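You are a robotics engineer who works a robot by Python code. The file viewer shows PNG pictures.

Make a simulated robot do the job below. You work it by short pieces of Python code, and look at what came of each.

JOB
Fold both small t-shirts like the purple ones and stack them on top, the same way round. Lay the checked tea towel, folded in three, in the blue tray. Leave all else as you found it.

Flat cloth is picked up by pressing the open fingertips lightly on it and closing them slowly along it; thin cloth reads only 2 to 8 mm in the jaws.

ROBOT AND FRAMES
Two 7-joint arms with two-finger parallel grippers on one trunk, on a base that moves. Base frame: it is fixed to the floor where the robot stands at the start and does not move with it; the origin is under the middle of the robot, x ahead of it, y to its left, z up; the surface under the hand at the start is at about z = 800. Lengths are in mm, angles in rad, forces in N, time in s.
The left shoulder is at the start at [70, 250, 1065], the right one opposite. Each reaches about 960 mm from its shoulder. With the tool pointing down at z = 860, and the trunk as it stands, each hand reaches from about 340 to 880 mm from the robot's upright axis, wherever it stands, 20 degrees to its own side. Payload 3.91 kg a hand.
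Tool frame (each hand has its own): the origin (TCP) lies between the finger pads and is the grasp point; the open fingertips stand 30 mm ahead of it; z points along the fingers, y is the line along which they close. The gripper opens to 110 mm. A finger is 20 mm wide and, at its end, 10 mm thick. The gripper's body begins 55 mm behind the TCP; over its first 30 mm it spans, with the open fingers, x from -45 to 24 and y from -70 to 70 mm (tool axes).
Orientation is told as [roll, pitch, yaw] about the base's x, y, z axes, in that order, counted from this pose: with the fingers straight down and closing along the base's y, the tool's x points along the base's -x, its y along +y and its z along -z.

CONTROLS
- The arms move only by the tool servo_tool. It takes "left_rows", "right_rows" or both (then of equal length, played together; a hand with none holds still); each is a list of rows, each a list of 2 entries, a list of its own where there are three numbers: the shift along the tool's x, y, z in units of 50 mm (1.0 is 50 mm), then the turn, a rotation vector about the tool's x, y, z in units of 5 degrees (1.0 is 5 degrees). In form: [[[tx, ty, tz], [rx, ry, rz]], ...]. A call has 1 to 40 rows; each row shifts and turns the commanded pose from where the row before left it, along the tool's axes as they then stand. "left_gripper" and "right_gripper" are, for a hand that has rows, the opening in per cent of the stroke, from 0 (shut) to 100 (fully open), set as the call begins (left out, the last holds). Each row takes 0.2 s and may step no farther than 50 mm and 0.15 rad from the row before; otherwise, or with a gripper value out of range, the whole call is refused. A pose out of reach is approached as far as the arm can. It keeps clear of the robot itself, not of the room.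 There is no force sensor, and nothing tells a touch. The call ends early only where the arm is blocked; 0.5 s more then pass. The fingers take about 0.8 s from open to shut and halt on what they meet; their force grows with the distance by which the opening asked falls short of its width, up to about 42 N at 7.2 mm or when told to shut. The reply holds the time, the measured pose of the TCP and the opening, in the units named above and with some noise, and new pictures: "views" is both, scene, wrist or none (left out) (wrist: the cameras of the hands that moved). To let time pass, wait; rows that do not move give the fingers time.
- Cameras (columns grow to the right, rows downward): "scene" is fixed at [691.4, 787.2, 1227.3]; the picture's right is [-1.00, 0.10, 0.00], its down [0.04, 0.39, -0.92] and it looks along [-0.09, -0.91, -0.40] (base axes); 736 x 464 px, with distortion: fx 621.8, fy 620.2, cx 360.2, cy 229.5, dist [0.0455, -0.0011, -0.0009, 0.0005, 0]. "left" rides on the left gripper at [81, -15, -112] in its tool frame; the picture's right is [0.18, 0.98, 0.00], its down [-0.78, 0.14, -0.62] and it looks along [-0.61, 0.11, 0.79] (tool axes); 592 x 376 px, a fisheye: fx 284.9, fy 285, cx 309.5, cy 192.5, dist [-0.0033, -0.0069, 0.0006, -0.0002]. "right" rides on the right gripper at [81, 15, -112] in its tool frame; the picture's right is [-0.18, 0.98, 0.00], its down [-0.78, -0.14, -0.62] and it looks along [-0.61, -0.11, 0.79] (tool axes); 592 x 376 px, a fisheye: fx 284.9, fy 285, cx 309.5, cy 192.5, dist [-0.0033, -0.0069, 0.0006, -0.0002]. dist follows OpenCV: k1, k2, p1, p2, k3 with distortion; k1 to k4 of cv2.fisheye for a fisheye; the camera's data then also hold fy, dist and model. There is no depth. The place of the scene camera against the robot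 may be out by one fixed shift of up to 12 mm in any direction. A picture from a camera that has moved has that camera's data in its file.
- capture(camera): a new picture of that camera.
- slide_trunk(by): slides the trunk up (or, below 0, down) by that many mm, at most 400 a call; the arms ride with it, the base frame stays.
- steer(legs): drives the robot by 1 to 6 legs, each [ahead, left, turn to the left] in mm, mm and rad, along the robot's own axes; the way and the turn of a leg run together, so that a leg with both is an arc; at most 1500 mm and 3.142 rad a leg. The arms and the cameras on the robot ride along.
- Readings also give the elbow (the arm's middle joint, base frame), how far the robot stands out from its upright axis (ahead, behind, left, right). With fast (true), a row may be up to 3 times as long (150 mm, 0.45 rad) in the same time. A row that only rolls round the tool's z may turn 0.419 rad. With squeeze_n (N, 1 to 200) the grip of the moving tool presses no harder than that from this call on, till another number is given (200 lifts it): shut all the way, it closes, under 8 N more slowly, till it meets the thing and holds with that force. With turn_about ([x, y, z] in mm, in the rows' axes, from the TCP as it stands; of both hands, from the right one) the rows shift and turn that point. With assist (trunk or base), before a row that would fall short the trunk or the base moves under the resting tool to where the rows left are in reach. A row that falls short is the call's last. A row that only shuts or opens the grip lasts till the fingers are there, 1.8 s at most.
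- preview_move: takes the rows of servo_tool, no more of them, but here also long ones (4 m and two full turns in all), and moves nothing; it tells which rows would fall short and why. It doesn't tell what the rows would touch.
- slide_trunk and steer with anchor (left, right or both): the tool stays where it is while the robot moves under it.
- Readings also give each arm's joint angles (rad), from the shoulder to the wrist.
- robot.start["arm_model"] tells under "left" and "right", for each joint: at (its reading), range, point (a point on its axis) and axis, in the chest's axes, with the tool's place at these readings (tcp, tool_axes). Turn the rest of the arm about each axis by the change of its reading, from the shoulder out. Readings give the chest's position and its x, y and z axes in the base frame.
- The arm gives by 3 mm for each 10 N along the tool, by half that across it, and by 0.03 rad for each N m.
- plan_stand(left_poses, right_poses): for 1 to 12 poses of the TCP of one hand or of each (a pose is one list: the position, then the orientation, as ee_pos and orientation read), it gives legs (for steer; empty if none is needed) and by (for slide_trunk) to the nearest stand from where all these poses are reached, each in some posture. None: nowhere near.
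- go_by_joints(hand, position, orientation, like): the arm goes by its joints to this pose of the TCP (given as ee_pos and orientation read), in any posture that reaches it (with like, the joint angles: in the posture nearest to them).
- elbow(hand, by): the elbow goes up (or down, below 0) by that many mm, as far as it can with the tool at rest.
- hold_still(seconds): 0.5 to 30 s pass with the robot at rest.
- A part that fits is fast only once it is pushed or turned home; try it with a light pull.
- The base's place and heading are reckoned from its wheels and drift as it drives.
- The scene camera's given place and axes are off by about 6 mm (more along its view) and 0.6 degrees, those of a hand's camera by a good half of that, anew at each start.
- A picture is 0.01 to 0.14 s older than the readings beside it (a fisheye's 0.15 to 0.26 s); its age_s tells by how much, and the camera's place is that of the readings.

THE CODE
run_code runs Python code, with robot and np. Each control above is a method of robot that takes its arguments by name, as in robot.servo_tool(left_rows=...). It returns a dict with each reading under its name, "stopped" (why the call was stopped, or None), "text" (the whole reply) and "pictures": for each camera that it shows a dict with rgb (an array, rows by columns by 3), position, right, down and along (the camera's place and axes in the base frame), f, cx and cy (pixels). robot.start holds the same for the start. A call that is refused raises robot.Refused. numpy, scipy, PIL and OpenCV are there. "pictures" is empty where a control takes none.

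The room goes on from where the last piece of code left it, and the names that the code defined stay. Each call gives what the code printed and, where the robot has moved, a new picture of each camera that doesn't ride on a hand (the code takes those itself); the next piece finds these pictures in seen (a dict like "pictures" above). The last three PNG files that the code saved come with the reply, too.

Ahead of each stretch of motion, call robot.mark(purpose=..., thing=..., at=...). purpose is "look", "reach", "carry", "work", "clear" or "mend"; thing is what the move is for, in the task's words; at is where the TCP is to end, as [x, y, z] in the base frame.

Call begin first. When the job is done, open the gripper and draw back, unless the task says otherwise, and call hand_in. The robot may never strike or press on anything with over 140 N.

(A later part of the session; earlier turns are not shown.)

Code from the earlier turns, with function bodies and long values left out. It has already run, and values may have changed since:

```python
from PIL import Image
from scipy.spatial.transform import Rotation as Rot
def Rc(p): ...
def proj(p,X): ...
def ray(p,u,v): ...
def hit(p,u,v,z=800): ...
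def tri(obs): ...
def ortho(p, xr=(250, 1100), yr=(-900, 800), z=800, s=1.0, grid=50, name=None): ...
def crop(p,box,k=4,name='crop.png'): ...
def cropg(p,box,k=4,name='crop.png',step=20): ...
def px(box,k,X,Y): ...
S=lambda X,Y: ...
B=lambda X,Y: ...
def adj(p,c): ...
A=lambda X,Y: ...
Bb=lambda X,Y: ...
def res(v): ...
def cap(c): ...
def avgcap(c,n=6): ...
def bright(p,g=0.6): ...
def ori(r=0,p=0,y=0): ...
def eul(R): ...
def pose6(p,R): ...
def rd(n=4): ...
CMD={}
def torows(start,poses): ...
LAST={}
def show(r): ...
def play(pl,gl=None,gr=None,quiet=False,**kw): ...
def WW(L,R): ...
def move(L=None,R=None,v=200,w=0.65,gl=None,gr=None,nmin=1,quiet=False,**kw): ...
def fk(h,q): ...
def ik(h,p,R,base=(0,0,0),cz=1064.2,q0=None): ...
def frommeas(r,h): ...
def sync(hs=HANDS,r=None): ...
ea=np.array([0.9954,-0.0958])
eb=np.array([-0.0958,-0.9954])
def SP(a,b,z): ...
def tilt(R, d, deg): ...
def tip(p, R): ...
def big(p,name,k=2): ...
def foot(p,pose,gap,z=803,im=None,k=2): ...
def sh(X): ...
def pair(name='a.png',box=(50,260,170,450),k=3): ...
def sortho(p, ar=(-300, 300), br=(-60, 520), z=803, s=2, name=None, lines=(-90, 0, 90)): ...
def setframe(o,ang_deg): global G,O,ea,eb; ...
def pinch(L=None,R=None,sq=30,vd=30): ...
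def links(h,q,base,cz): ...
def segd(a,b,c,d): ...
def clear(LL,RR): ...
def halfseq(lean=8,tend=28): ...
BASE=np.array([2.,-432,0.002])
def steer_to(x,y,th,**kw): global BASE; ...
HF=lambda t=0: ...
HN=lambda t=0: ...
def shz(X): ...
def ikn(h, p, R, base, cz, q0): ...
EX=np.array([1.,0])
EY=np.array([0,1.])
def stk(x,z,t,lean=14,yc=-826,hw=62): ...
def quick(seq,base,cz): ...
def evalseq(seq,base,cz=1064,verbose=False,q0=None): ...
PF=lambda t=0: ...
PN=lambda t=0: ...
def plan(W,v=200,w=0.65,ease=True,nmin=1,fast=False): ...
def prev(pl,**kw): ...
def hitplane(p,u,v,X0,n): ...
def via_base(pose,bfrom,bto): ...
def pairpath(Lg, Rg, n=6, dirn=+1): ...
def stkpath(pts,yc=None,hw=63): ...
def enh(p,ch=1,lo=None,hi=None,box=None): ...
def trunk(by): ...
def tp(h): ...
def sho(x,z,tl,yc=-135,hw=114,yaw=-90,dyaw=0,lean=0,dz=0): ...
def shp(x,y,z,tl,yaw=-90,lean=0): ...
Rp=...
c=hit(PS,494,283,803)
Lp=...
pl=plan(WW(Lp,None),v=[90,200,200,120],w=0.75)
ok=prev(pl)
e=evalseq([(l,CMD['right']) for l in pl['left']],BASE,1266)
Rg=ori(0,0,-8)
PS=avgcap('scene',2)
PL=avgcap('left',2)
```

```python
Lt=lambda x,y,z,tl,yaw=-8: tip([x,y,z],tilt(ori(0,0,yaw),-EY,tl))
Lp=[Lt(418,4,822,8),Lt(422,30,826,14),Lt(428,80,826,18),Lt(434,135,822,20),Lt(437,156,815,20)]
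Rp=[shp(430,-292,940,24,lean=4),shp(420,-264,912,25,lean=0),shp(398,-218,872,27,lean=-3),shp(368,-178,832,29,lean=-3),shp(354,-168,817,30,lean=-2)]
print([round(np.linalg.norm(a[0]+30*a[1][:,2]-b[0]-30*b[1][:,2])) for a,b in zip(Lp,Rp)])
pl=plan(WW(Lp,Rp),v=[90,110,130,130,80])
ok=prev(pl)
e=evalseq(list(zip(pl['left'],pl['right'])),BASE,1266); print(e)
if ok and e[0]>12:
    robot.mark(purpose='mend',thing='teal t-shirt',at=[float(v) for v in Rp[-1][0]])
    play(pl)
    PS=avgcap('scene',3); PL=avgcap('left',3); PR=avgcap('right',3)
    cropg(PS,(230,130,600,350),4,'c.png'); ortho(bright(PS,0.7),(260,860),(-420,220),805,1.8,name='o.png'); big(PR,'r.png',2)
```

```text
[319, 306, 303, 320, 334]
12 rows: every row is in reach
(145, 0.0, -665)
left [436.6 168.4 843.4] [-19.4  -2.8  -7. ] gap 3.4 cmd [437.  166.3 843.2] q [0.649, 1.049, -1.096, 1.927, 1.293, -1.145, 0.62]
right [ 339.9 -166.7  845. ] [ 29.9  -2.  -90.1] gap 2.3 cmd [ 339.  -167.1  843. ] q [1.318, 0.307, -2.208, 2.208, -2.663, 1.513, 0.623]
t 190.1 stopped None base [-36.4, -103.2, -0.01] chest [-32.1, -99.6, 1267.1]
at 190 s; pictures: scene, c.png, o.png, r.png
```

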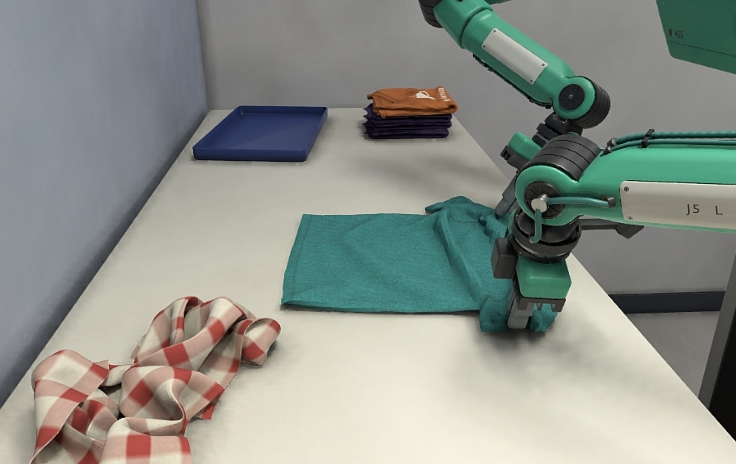

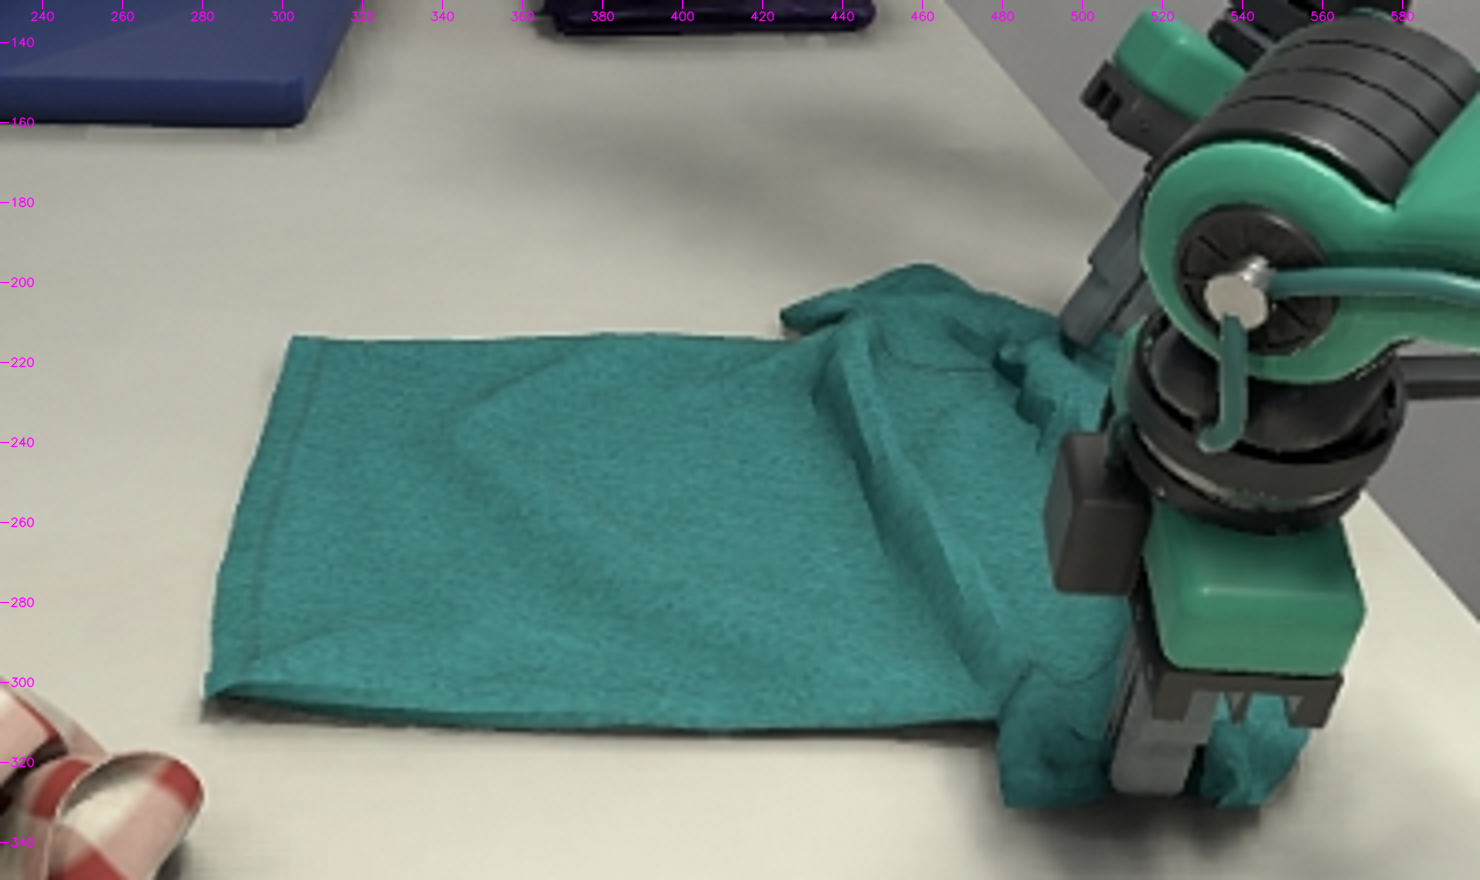

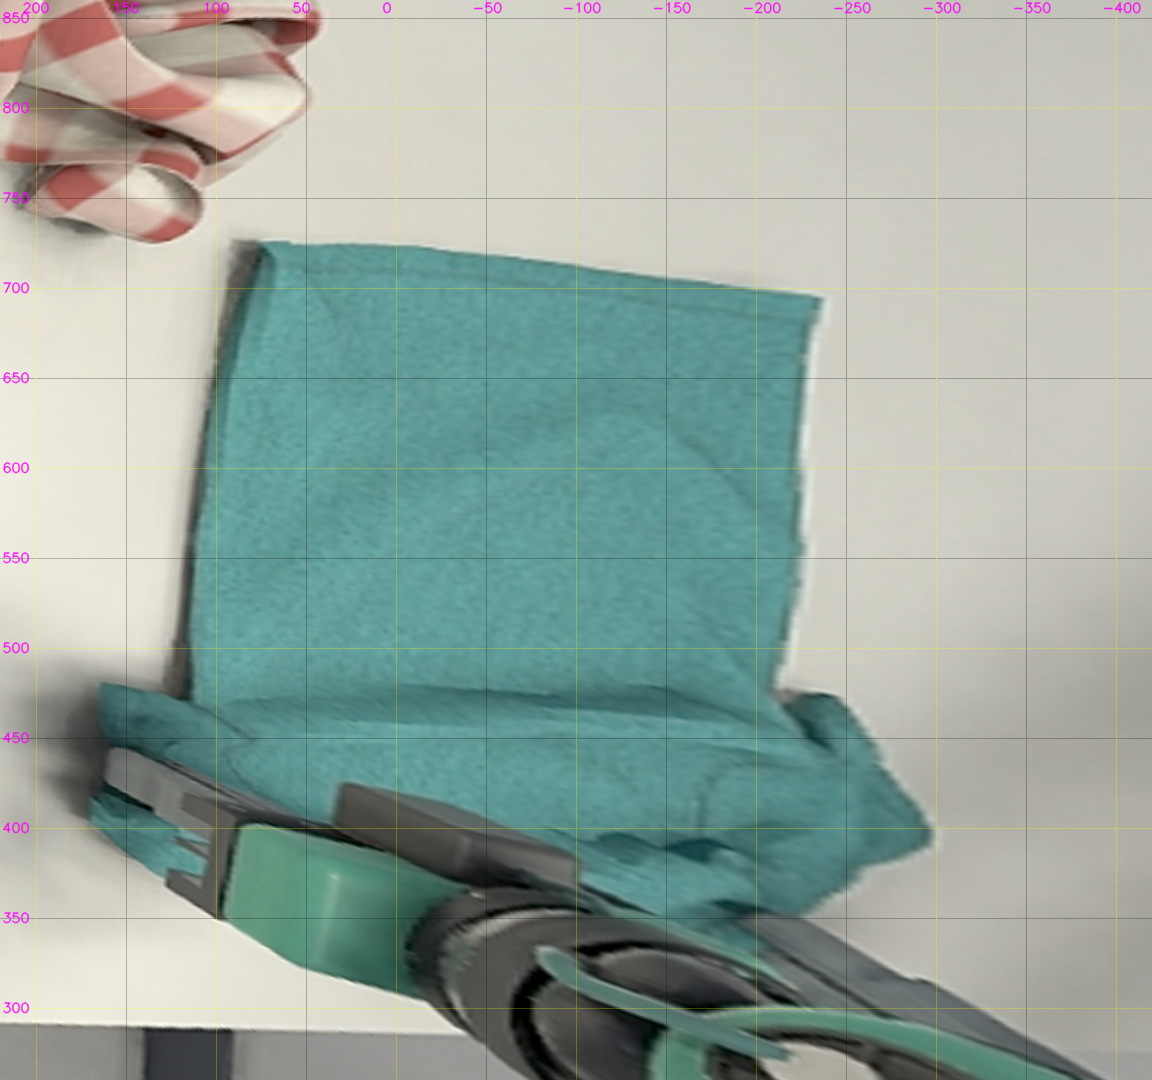

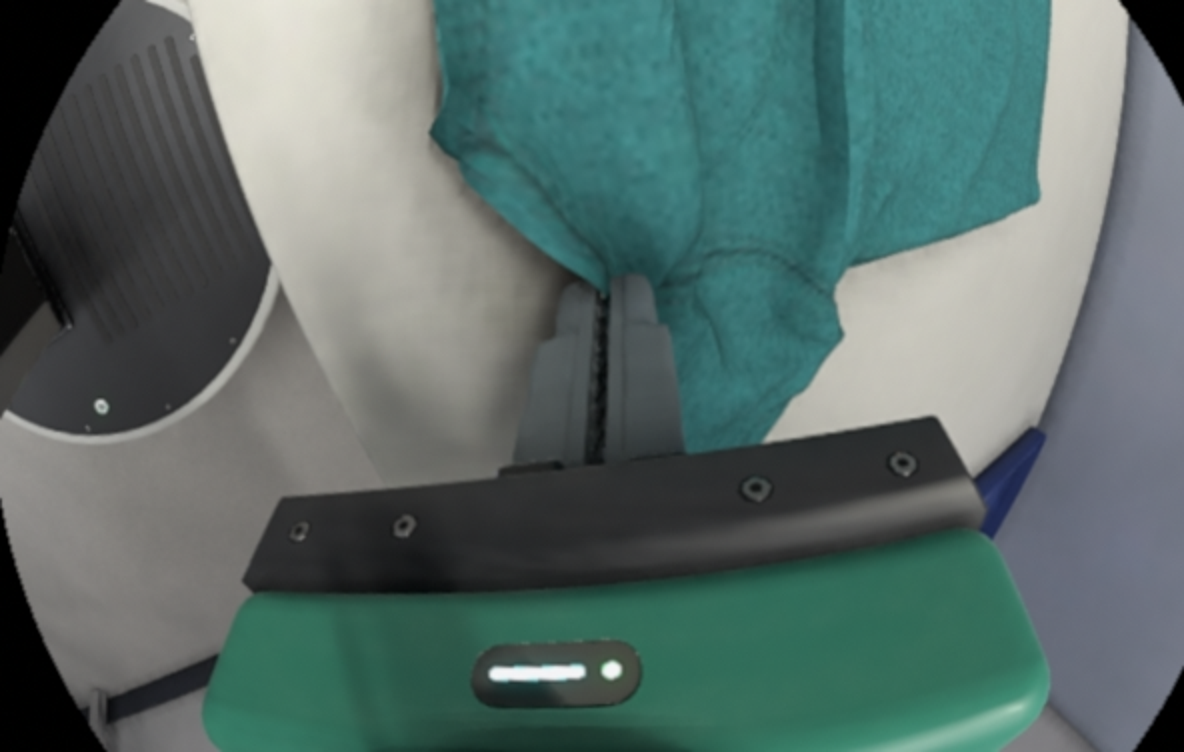

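```python
robot.mark(purpose='clear',thing='teal t-shirt sleeve',at=[437,175,880])
move(L=[Lt(437,158,812,18)],gl=26,nmin=2,quiet=True)
Lp=[Lt(437,170,835,16),tip([490,150,890],tilt(ori(0,0,-28),-EY,10)),tip([640,60,895],ori(0,0,-78)),tip([702,25,862],ori(0,0,-94))]
pl=plan(WW(Lp,None),v=[90,220,260,150],w=0.75)
ok=prev(pl)
e=evalseq([(l,CMD['right']) for l in pl['left']],BASE,1266); print(e)
if ok and e[0]>12:
    robot.mark(purpose='reach',thing='teal t-shirt hem',at=[float(v) for v in Lp[-1][0]])
    play(pl,gl=34)
    PS=avgcap('scene',3); PL=avgcap('left',3); PR=avgcap('right',3)
    cropg(PS,(230,130,600,350),4,'c.png'); ortho(bright(PS,0.7),(260,860),(-420,220),805,1.8,name='o.png'); ortho(bright(PL,0.7),(560,860),(-160,160),804,3,name='l.png')
```

```text
14 rows: every row is in reach
(216, 0.0, -523)
left [703.   24.2 892.9] [  0.    0.6 -93.6] gap 33.4 cmd [702.  25. 892.] q [1.203, 0.284, -1.342, 0.979, 1.197, -1.475, -0.953]
right [ 339.2 -166.   844.8] [ 30.   -1.9 -90.1] gap 2.3 cmd [ 339.  -167.1  843. ] q [1.319, 0.307, -2.208, 2.213, -2.663, 1.517, 0.625]
t 194.3 stopped None base [-36.4, -103.2, -0.01] chest [-32.7, -100.9, 1265.4]
at 194 s; pictures: scene, c.png, o.png, l.png
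```

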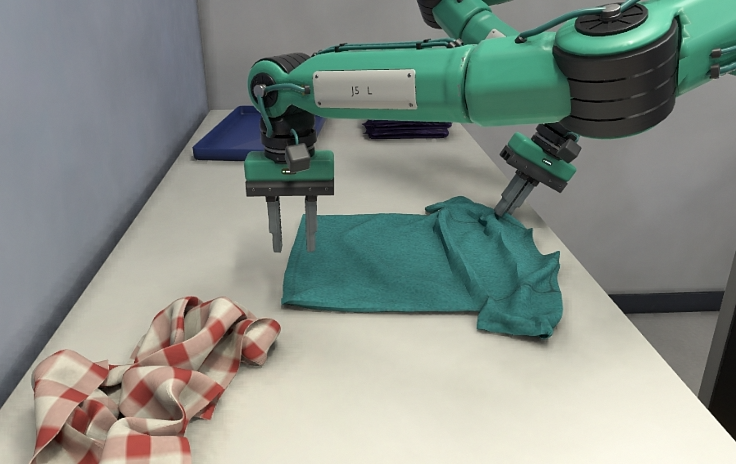

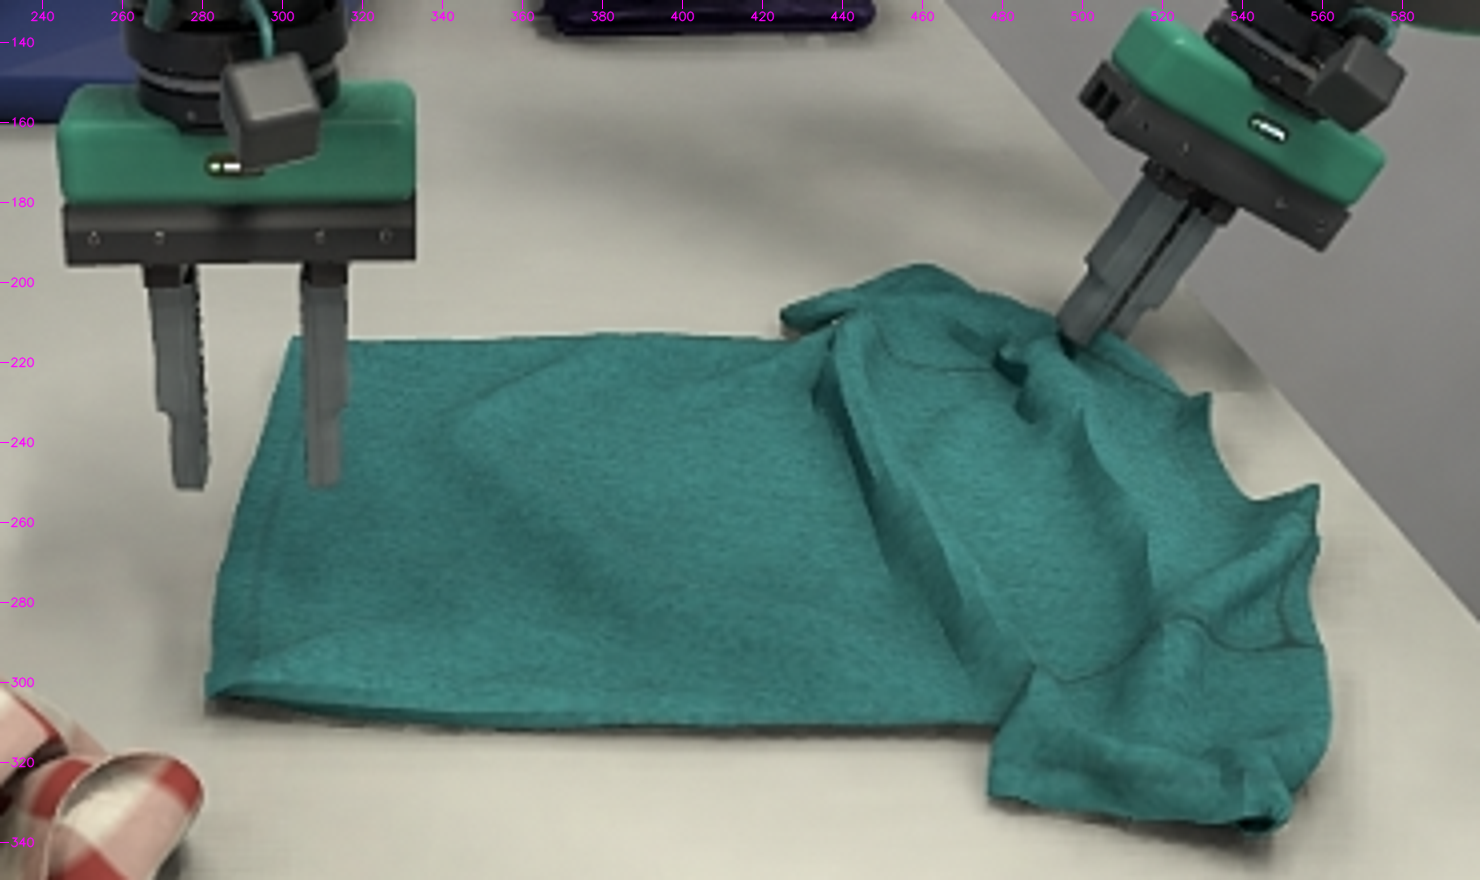

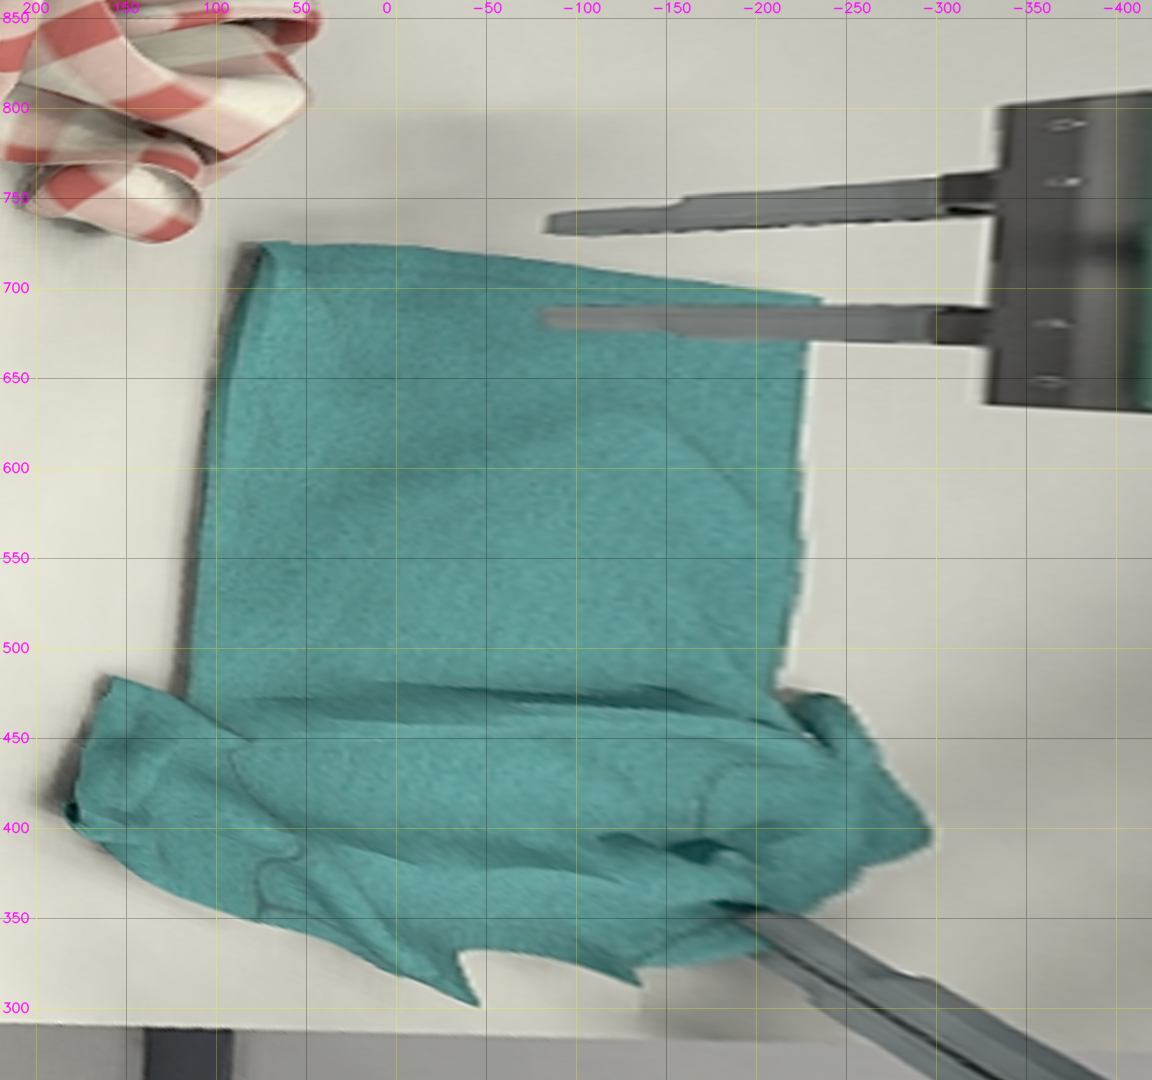

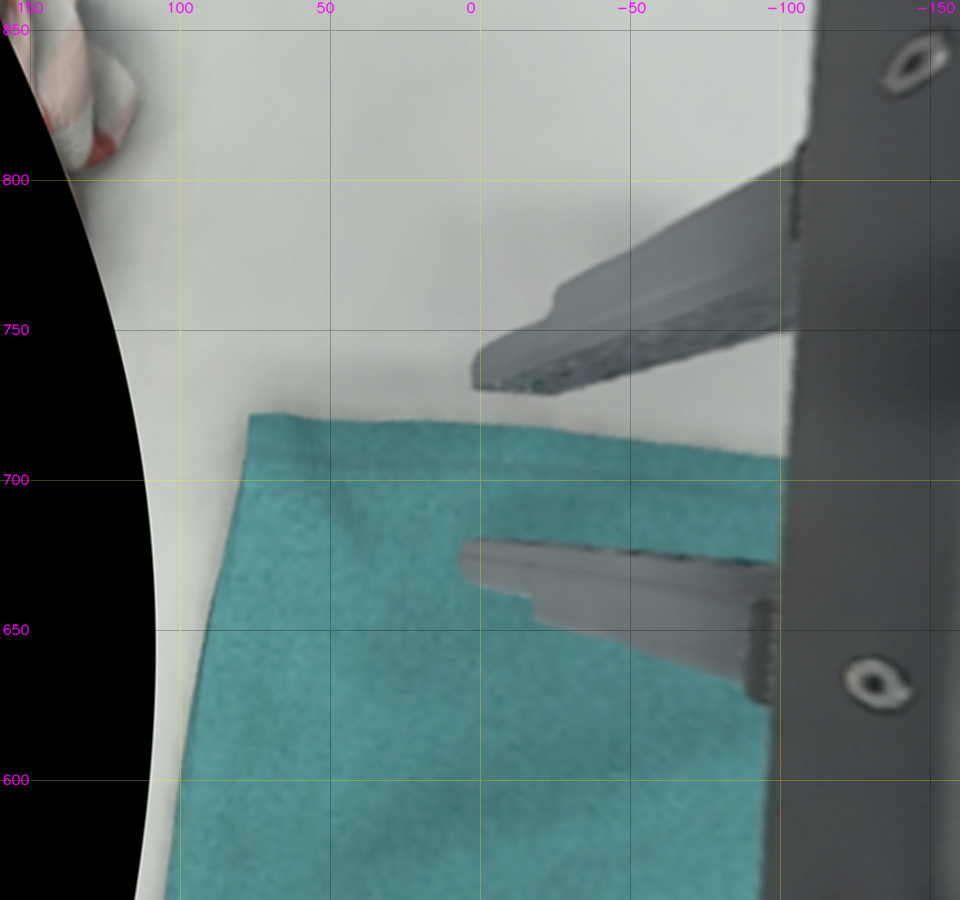

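```python
Rg=ori(0,0,-93)
robot.mark(purpose='reach',thing='teal t-shirt hem',at=[695,20,830])
move(L=[tip([695,20,811],Rg)],v=110,quiet=True)
MK=dict(purpose='work',thing='teal t-shirt hem',at=[730,20,840])
pinch(L=tip([695,20,799.3],Rg),sq=35)
g=LAST['r']['left_finger_gap']
if g>1.2:
    Rh=tilt(ori(0,0,-93),-EX,10)
    move(L=[tip([706,20,812],tilt(ori(0,0,-93),-EX,4)),tip([730,19,813],Rh)],v=55)
PS=avgcap('scene',3); PL=avgcap('left',3); PR=avgcap('right',3)
cropg(PS,(230,130,600,350),4,'c.png'); ortho(bright(PS,0.7),(260,860),(-420,220),805,1.8,name='o.png'); big(PR,'r.png',2)
```

```text
touch z [(832.0, np.float64(829.3)), (844.9, np.float64(843.0))]
left [693.9  21.9 832.1] [  0.    0.5 -93. ] gap 2.7 cmd [695.   20.  829.3] q [1.124, 0.251, -1.346, 0.901, 1.157, -1.388, -0.972]
right [ 339.  -166.2  844.7] [ 30.   -1.9 -90.1] gap 2.3 cmd [ 339.  -167.1  843. ] q [1.319, 0.307, -2.208, 2.211, -2.663, 1.515, 0.625]
t 198.3 stopped None base [-36.4, -103.2, -0.01] chest [-33.0, -101.8, 1264.9]
left [733.1  23.  843.3] [ -9.2   0.3 -92.8] gap 2.3 cmd [735.2  19.  842.5] q [1.262, -0.159, -1.332, 0.0, 1.295, -1.419, -1.449]
right [ 339.3 -166.3  844.6] [ 29.9  -1.9 -90.1] gap 2.3 cmd [ 339.  -167.1  843. ] q [1.319, 0.307, -2.208, 2.213, -2.663, 1.517, 0.625]
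t 200.1 stopped None base [-36.4, -103.2, -0.01] chest [-31.5, -102.9, 1265.2]
at 200 s; pictures: scene, c.png, o.png, r.png
```

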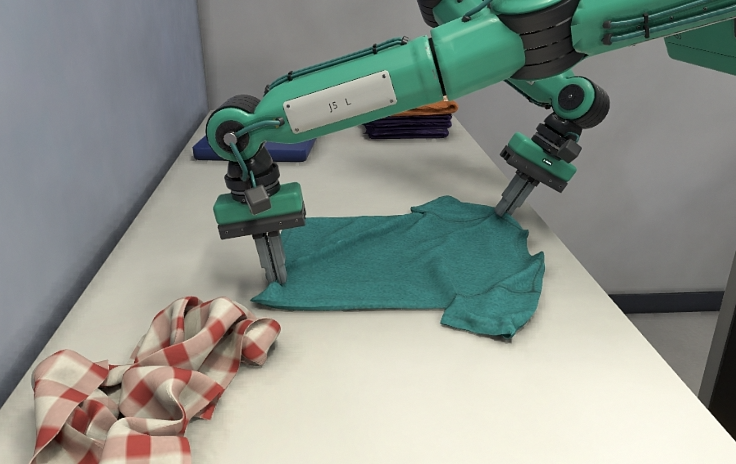

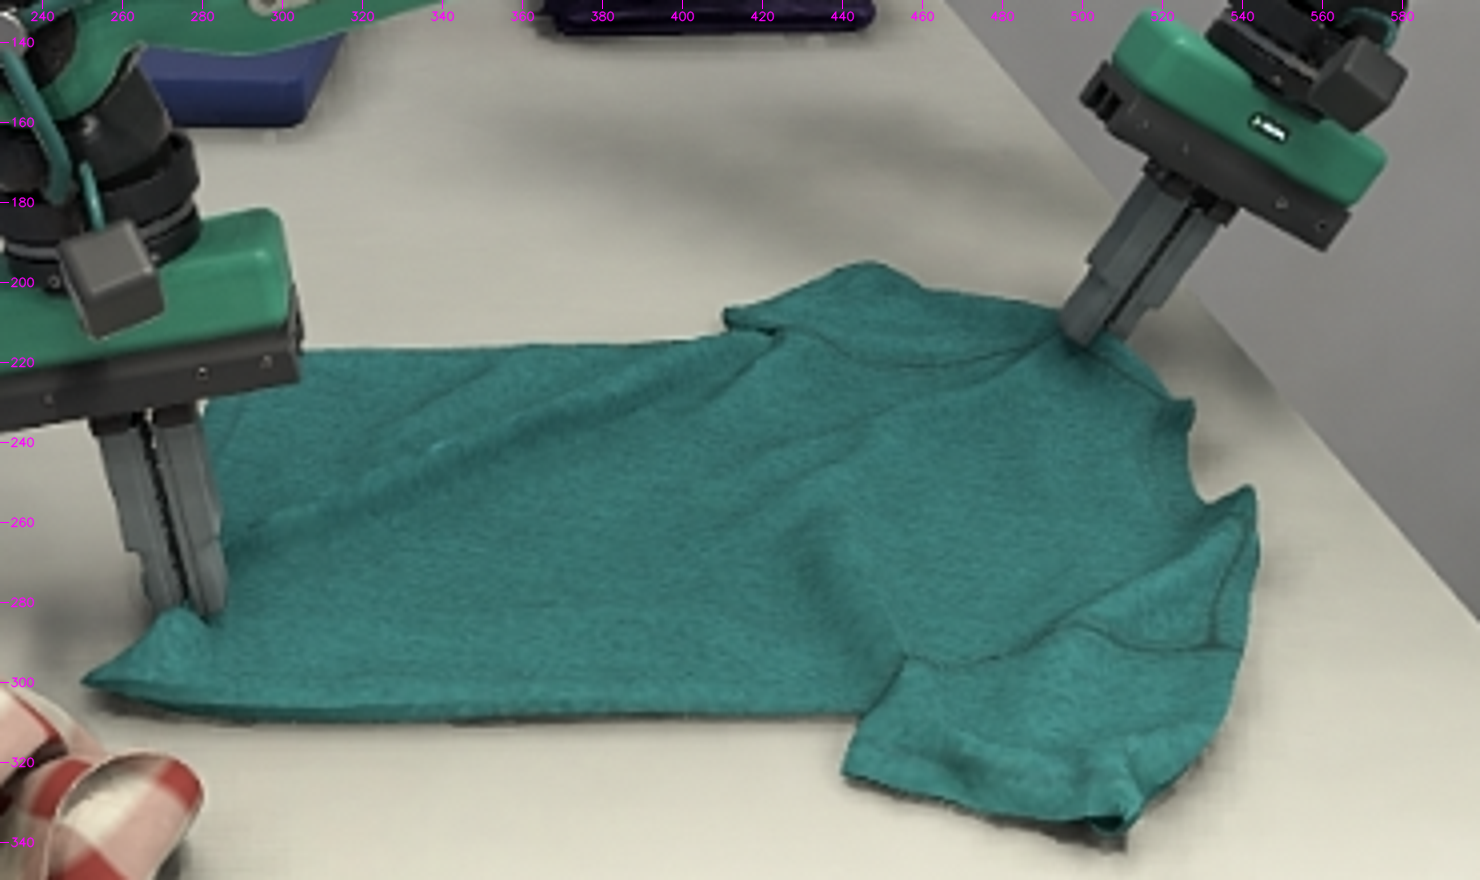

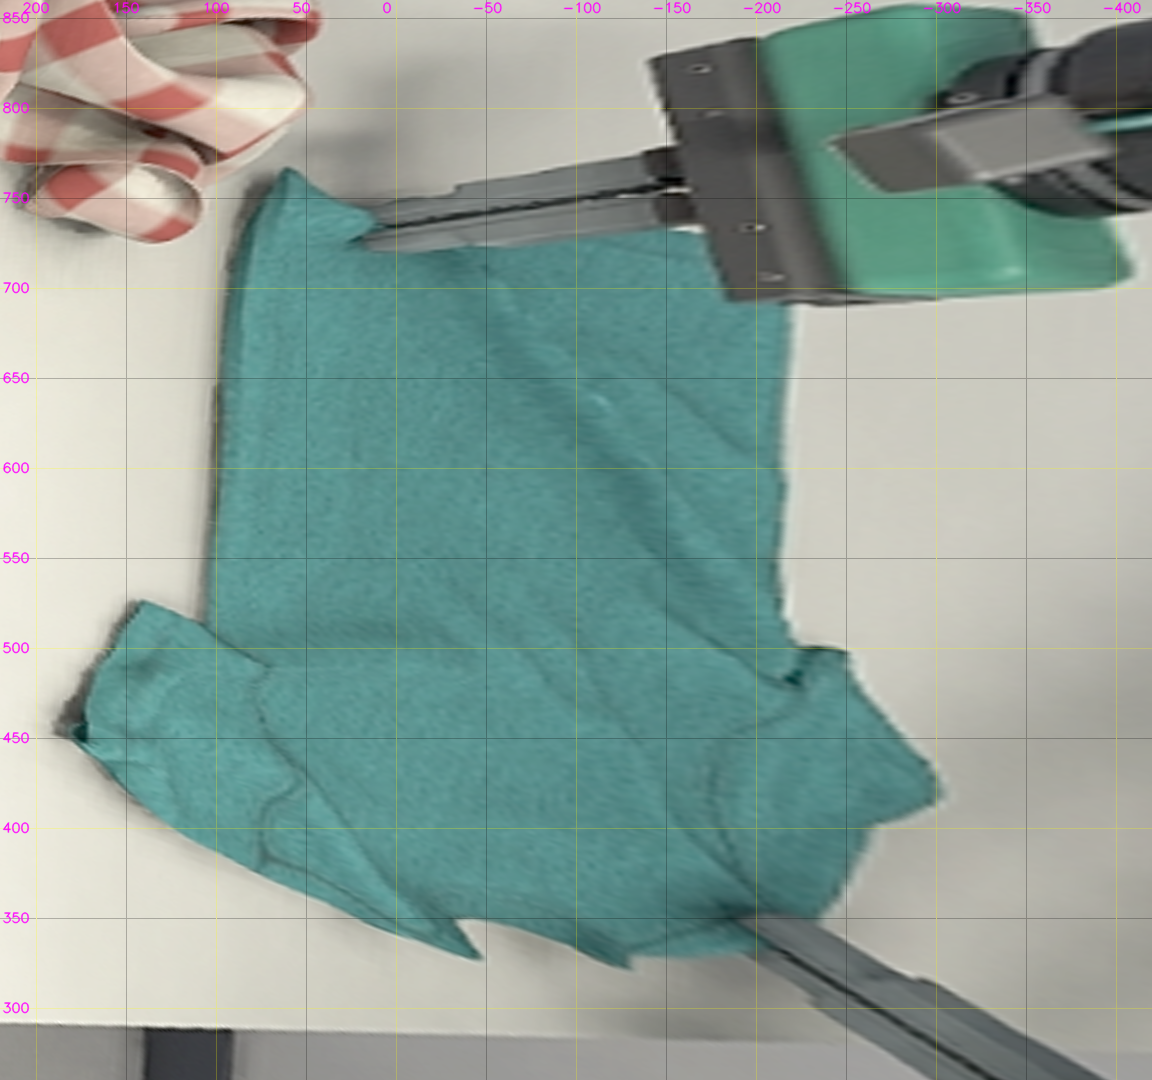

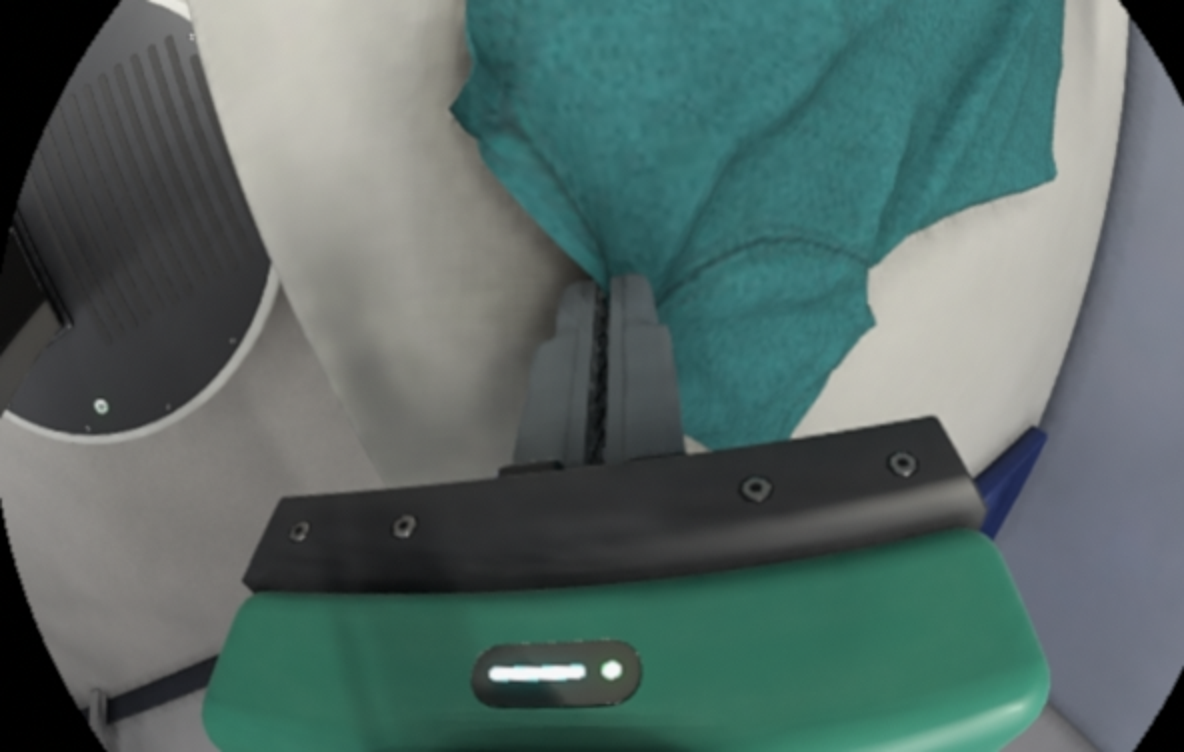

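```python
setframe((325,-42),86)   # ea = left, eb = collar->hem
print(ea,eb)
def sidefold(side,s0,h0,fold=92,n=7,ang_s=0,tl_end=36,zs=906,zh=838):
    # side=+1 left, -1 right; s0,h0 = (|a|,b) of the pinch centres; returns lists for sleeve and hem
    out=[]
    for (a0,b0),zap,zend,ang in ((s0,zs,830,ang_s),(h0,zh,820,0)):
        a_in=a0-17; a1=a_in-(2*(a_in-fold))+(2*(a_in-fold)-0)*0  # mirror
        a1=2*fold-a_in+12
        l=[]
        for s in np.linspace(0,1,n+1):
            th=np.pi*s; a=(a0+a1)/2+(a0-a1)/2*np.cos(th); z=800+(zend-800)*s+(zap-800-(zend-800)/2)*np.sin(th)
            tl=tl_end*max(0,(s-0.25)/0.75)
            l.append(tip(SP(side*a,b0,z),tilt(ori(0,0,-4+ang*(1-s)),side*ea,tl)))
        out.append(l)
    return out
SR,HR=sidefold(-1,(215,130),(140,420)); SL,HL=sidefold(1,(215,130),(140,420))
def up(P,dz): return (P[0]+[0,0,dz],P[1])
seqA=[(up(HR[0],60),up(SR[0],60))]+list(zip(HR,SR))+[(up(HR[-1],60),up(SR[-1],60))]
seqB=[(up(SL[0],60),up(HL[0],60))]+list(zip(SL,HL))+[(up(SL[-1],60),up(HL[-1],60))]
q0={'left':np.array([1.2,0.6,-1.3,1.6,1.2,-1.5,0.8]),'right':np.array([1.4,0.6,-1.6,1.9,-2.0,1.4,-0.8])}
for cz in (1066,1150):
  for base in ((-36,-103,-0.01),(30,-103,-0.01),(30,-50,-0.07),(60,-50,-0.07),(30,50,-0.25),(30,-150,0.15)):
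    b=np.array(base); print(cz,base,evalseq(seqA,b,cz,q0=q0),evalseq(seqB,b,cz,q0=q0))
```

```text
[0.06975647 0.99756405] [ 0.99756405 -0.06975647]
1066 (-36, -103, -0.01) (-96, 46.5, -620) (-81, 68.5, -221)
1066 (30, -103, -0.01) (28, 0.0, -632) (75, 15.0, -408)
1066 (30, -50, -0.07) (48, 0.0, -620) (57, 1.9, -390)
1066 (60, -50, -0.07) (69, 0.0, -626) (79, 0.0, -412)
1066 (30, 50, -0.25) (86, 0.0, -566) (-4, 9.2, -322)
1066 (30, -150, 0.15) (-15, 0.0, -636) (104, 0.0, -438)
1150 (-36, -103, -0.01) (-97, 40.6, -619) (-72, 77.9, -222)
1150 (30, -103, -0.01) (26, 0.0, -631) (70, 23.9, -403)
1150 (30, -50, -0.07) (45, 0.0, -619) (53, 10.9, -384)
1150 (60, -50, -0.07) (67, 0.0, -625) (75, 0.0, -407)
1150 (30, 50, -0.25) (83, 0.0, -565) (-7, 17.8, -315)
1150 (30, -150, 0.15) (-18, 0.0, -635) (101, 3.8, -433)
at 200 s; pictures: none, as the robot has not moved
```

```python
for cz in (1266,):
  for base in ((70,-55,-0.07),(90,-55,-0.07),(100,-70,-0.03),(100,-60,-0.01),(100,-103,-0.01)):
    b=np.array(base); print(cz,base,evalseq(seqA,b,cz,q0=q0),evalseq(seqB,b,cz,q0=q0))
evalseq(seqA,np.array((100,-60,-0.03)),1266,q0=q0,verbose=True); evalseq(seqB,np.array((100,-60,-0.03)),1266,q0=q0,verbose=True)
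```

```text
1266 (70, -55, -0.07) (65, 0.0, -619) (71, 8.7, -395)
1266 (90, -55, -0.07) (77, 0.0, -623) (84, 0.0, -409)
1266 (100, -70, -0.03) (75, 0.0, -629) (98, 0.0, -424)
1266 (100, -60, -0.01) (73, 0.0, -627) (100, 0.0, -425)
1266 (100, -103, -0.01) (67, 0.0, -633) (104, 0.0, -431)
[ 734. -211.  890.] [ 1.27 -0.12 -1.62  0.93  1.34 -1.39  1.04] [ 440. -266.  890.] [ 1.05  0.92 -1.67  2.35 -2.15  1.44 -1.62] clear 135 err 0.0 elbow [ 380. -627. 1138.]
[ 734. -211.  830.] [ 1.19 -0.17 -1.65  0.8   1.31 -1.31  0.98] [ 440. -266.  830.] [ 0.9   0.9  -1.65  2.25 -2.28  1.39 -1.67] clear 135 err 0.0 elbow [ 365. -619. 1101.]
[ 734. -208.  845.] [ 1.22 -0.15 -1.65  0.85  1.32 -1.33  1.01] [ 440. -255.  874.] [ 0.99  0.89 -1.64  2.32 -2.2   1.46 -1.62] clear 135 err 0.0 elbow [ 381. -617. 1118.]
[ 735. -197.  858.] [ 1.24 -0.09 -1.65  0.93  1.35 -1.31  1.02] [ 443. -224.  910.] [ 1.08  0.78 -1.63  2.35 -2.1   1.56 -1.51] clear 135 err 0.0 elbow [ 422. -587. 1124.]
[ 736. -181.  866.] [ 1.25  0.01 -1.65  1.05  1.41 -1.22  1.02] [ 446. -177.  931.] [ 1.13  0.56 -1.63  2.28 -2.01  1.74 -1.37] clear 136 err 0.0 elbow [ 477. -518. 1119.]
[ 738. -162.  868.] [ 1.25  0.11 -1.65  1.14  1.48 -1.11  0.98] [ 449. -125.  935.] [ 1.16  0.35 -1.65  2.15 -1.93  1.86 -1.27] clear 120 err 0.0 elbow [ 515. -440. 1114.]
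[ 739. -145.  864.] [ 1.23  0.19 -1.65  1.19  1.55 -1.    0.91] [453. -78. 920.] [ 1.11  0.17 -1.65  1.98 -1.92  1.98 -1.25] clear 97 err 0.0 elbow [ 522. -372. 1090.]
[ 740. -133.  855.] [ 1.21  0.25 -1.65  1.21  1.65 -0.9   0.8 ] [455. -45. 891.] [ 1.11  0.03 -1.73  1.8  -1.91  2.01 -1.25] clear 80 err 0.0 elbow [ 524. -317. 1085.]
[ 740. -127.  844.] [ 1.17  0.29 -1.65  1.2   1.78 -0.8   0.66] [456. -31. 854.] [ 1.09 -0.06 -1.83  1.64 -1.89  2.01 -1.27] clear 76 err 0.0 elbow [ 519. -279. 1079.]
[ 740. -127.  904.] [ 1.25  0.33 -1.62  1.3   1.77 -0.86  0.76] [456. -31. 914.] [ 1.24 -0.07 -1.82  1.73 -1.72  2.01 -1.2 ] clear 79 err 0.0 elbow [ 542. -276. 1132.]
[470. 163. 890.] [ 0.97  1.04 -1.54  2.32  1.01 -1.43  1.28] [754.  68. 890.] [ 1.28 -0.2  -1.64  0.8  -1.77  1.37 -2.07] clear 135 err 0.0 elbow [ 542. -226. 1157.]
[470. 163. 830.] [ 0.92  1.   -1.64  2.22  0.9  -1.32  1.28] [754.  68. 830.] [ 1.19 -0.25 -1.65  0.65 -1.81  1.3  -2.14] clear 135 err 0.0 elbow [ 525. -204. 1125.]
[469. 153. 874.] [ 1.01  1.   -1.64  2.3   0.98 -1.39  1.33] [754.  65. 845.] [ 1.22 -0.23 -1.65  0.72 -1.8   1.32 -2.12] clear 135 err 0.0 elbow [ 531. -215. 1132.]
[467. 122. 910.] [ 1.11  0.9  -1.65  2.34  1.06 -1.49  1.44] [753.  55. 858.] [ 1.24 -0.16 -1.65  0.82 -1.78  1.31 -2.09] clear 135 err 0.0 elbow [ 539. -240. 1138.]
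[463.  75. 931.] [ 1.16  0.69 -1.65  2.32  1.12 -1.69  1.61] [752.  38. 866.] [ 1.25 -0.04 -1.65  0.97 -1.73  1.21 -2.07] clear 136 err 0.0 elbow [ 546. -288. 1141.]
[460.  23. 935.] [ 1.16  0.46 -1.65  2.22  1.17 -1.85  1.74] [750.  20. 868.] [ 1.25  0.06 -1.65  1.09 -1.68  1.1  -2.08] clear 133 err 0.0 elbow [ 546. -330. 1140.]
[457. -24. 920.] [ 1.1   0.27 -1.65  2.08  1.16 -1.99  1.79] [749.   3. 864.] [ 1.23  0.15 -1.65  1.16 -1.62  0.99 -2.13] clear 115 err 0.0 elbow [ 541. -365. 1134.]
[454. -57. 891.] [ 1.11  0.13 -1.75  1.91  1.19 -2.01  1.82] [748. -10. 855.] [ 1.21  0.22 -1.65  1.19 -1.54  0.87 -2.22] clear 100 err 0.0 elbow [ 533. -390. 1125.]
[453. -71. 854.] [ 1.1   0.03 -1.85  1.76  1.2  -2.01  1.82] [748. -16. 844.] [ 1.17  0.26 -1.65  1.19 -1.43  0.76 -2.35] clear 97 err 0.0 elbow [ 525. -406. 1113.]
[453. -71. 914.] [ 1.25  0.02 -1.84  1.85  1.37 -2.01  1.9 ] [748. -16. 904.] [ 1.25  0.3  -1.62  1.3  -1.45  0.82 -2.25] clear 101 err 0.0 elbow [ 532. -422. 1143.]
at 200 s; pictures: none, as the robot has not moved
```

```python
NB=np.array([95,-70,-0.03])
Lg=tip([722,-198,872],ori(0,0,-4)); Rg=tip([448,-250,875],ori(0,0,14))
Lv=via_base(Lg,NB,BASE); Rv=via_base(Rg,NB,BASE)
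robot.mark(purpose='clear',thing='teal t-shirt',at=[float(v) for v in Lv[0]])
move(L=[tip([727,19,811],tilt(ori(0,0,-93),-EX,6))],R=[shp(354,-168,815,30,lean=-2)],gl=24,gr=20,nmin=3,quiet=True)
Lp=[tip([728,19,838],tilt(ori(0,0,-93),-EX,3)),tip([700,-40,878],ori(0,0,-72)),Lv]
Rp=[shp(338,-168,838,28),tip([322,-195,878],tilt(ori(0,0,-66),EX,18)),Rv]
pl=plan(WW(Lp,Rp),v=[90,200,240],w=0.75)
ok=prev(pl); e=evalseq(list(zip(pl['left'],pl['right'])),BASE,1266); print(e)
if ok and e[0]>12:
    play(pl,quiet=True)
    robot.mark(purpose='reach',thing='teal t-shirt sleeve and hem corner',at=[float(v) for v in Rg[0]])
    steer_to(*NB)
    PS=avgcap('scene',3); PL=avgcap('left',3); PR=avgcap('right',3)
    ortho(bright(PS,0.7),(260,860),(-420,220),805,1.8,name='o.png')
    a=ortho(bright(PL,0.7),(560,860),(-330,-60),804,3); b=ortho(bright(PR,0.7),(290,590),(-380,-110),805,3)
    Image.fromarray(np.hstack([a,b])).save('l.png'); Image.fromarray(np.vstack([PL['rgb'],PR['rgb']])).resize((888,1128),Image.BICUBIC).save('r.png')
```

```text
16 rows: every row is in reach
(115, 0.0, -642)
left [ 715.4 -195.1  896. ] [ 0.7 -0.9 -3.9] gap 24.5 cmd [ 715.4 -195.1  896. ] q [1.082, -0.056, -1.272, 1.096, 0.967, -1.609, 1.03]
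right [ 448.1 -251.7  907.2] [ 0.   0.  13.5] gap 20.3 cmd [ 448.1 -251.7  907.2] q [1.611, 0.707, -2.21, 2.334, -2.007, 1.121, -1.689]
t 207.9 stopped None base [92.1, -67.6, -0.03] chest [98.9, -69.7, 1267.4]
at 208 s; pictures: scene, o.png, l.png, r.png
```

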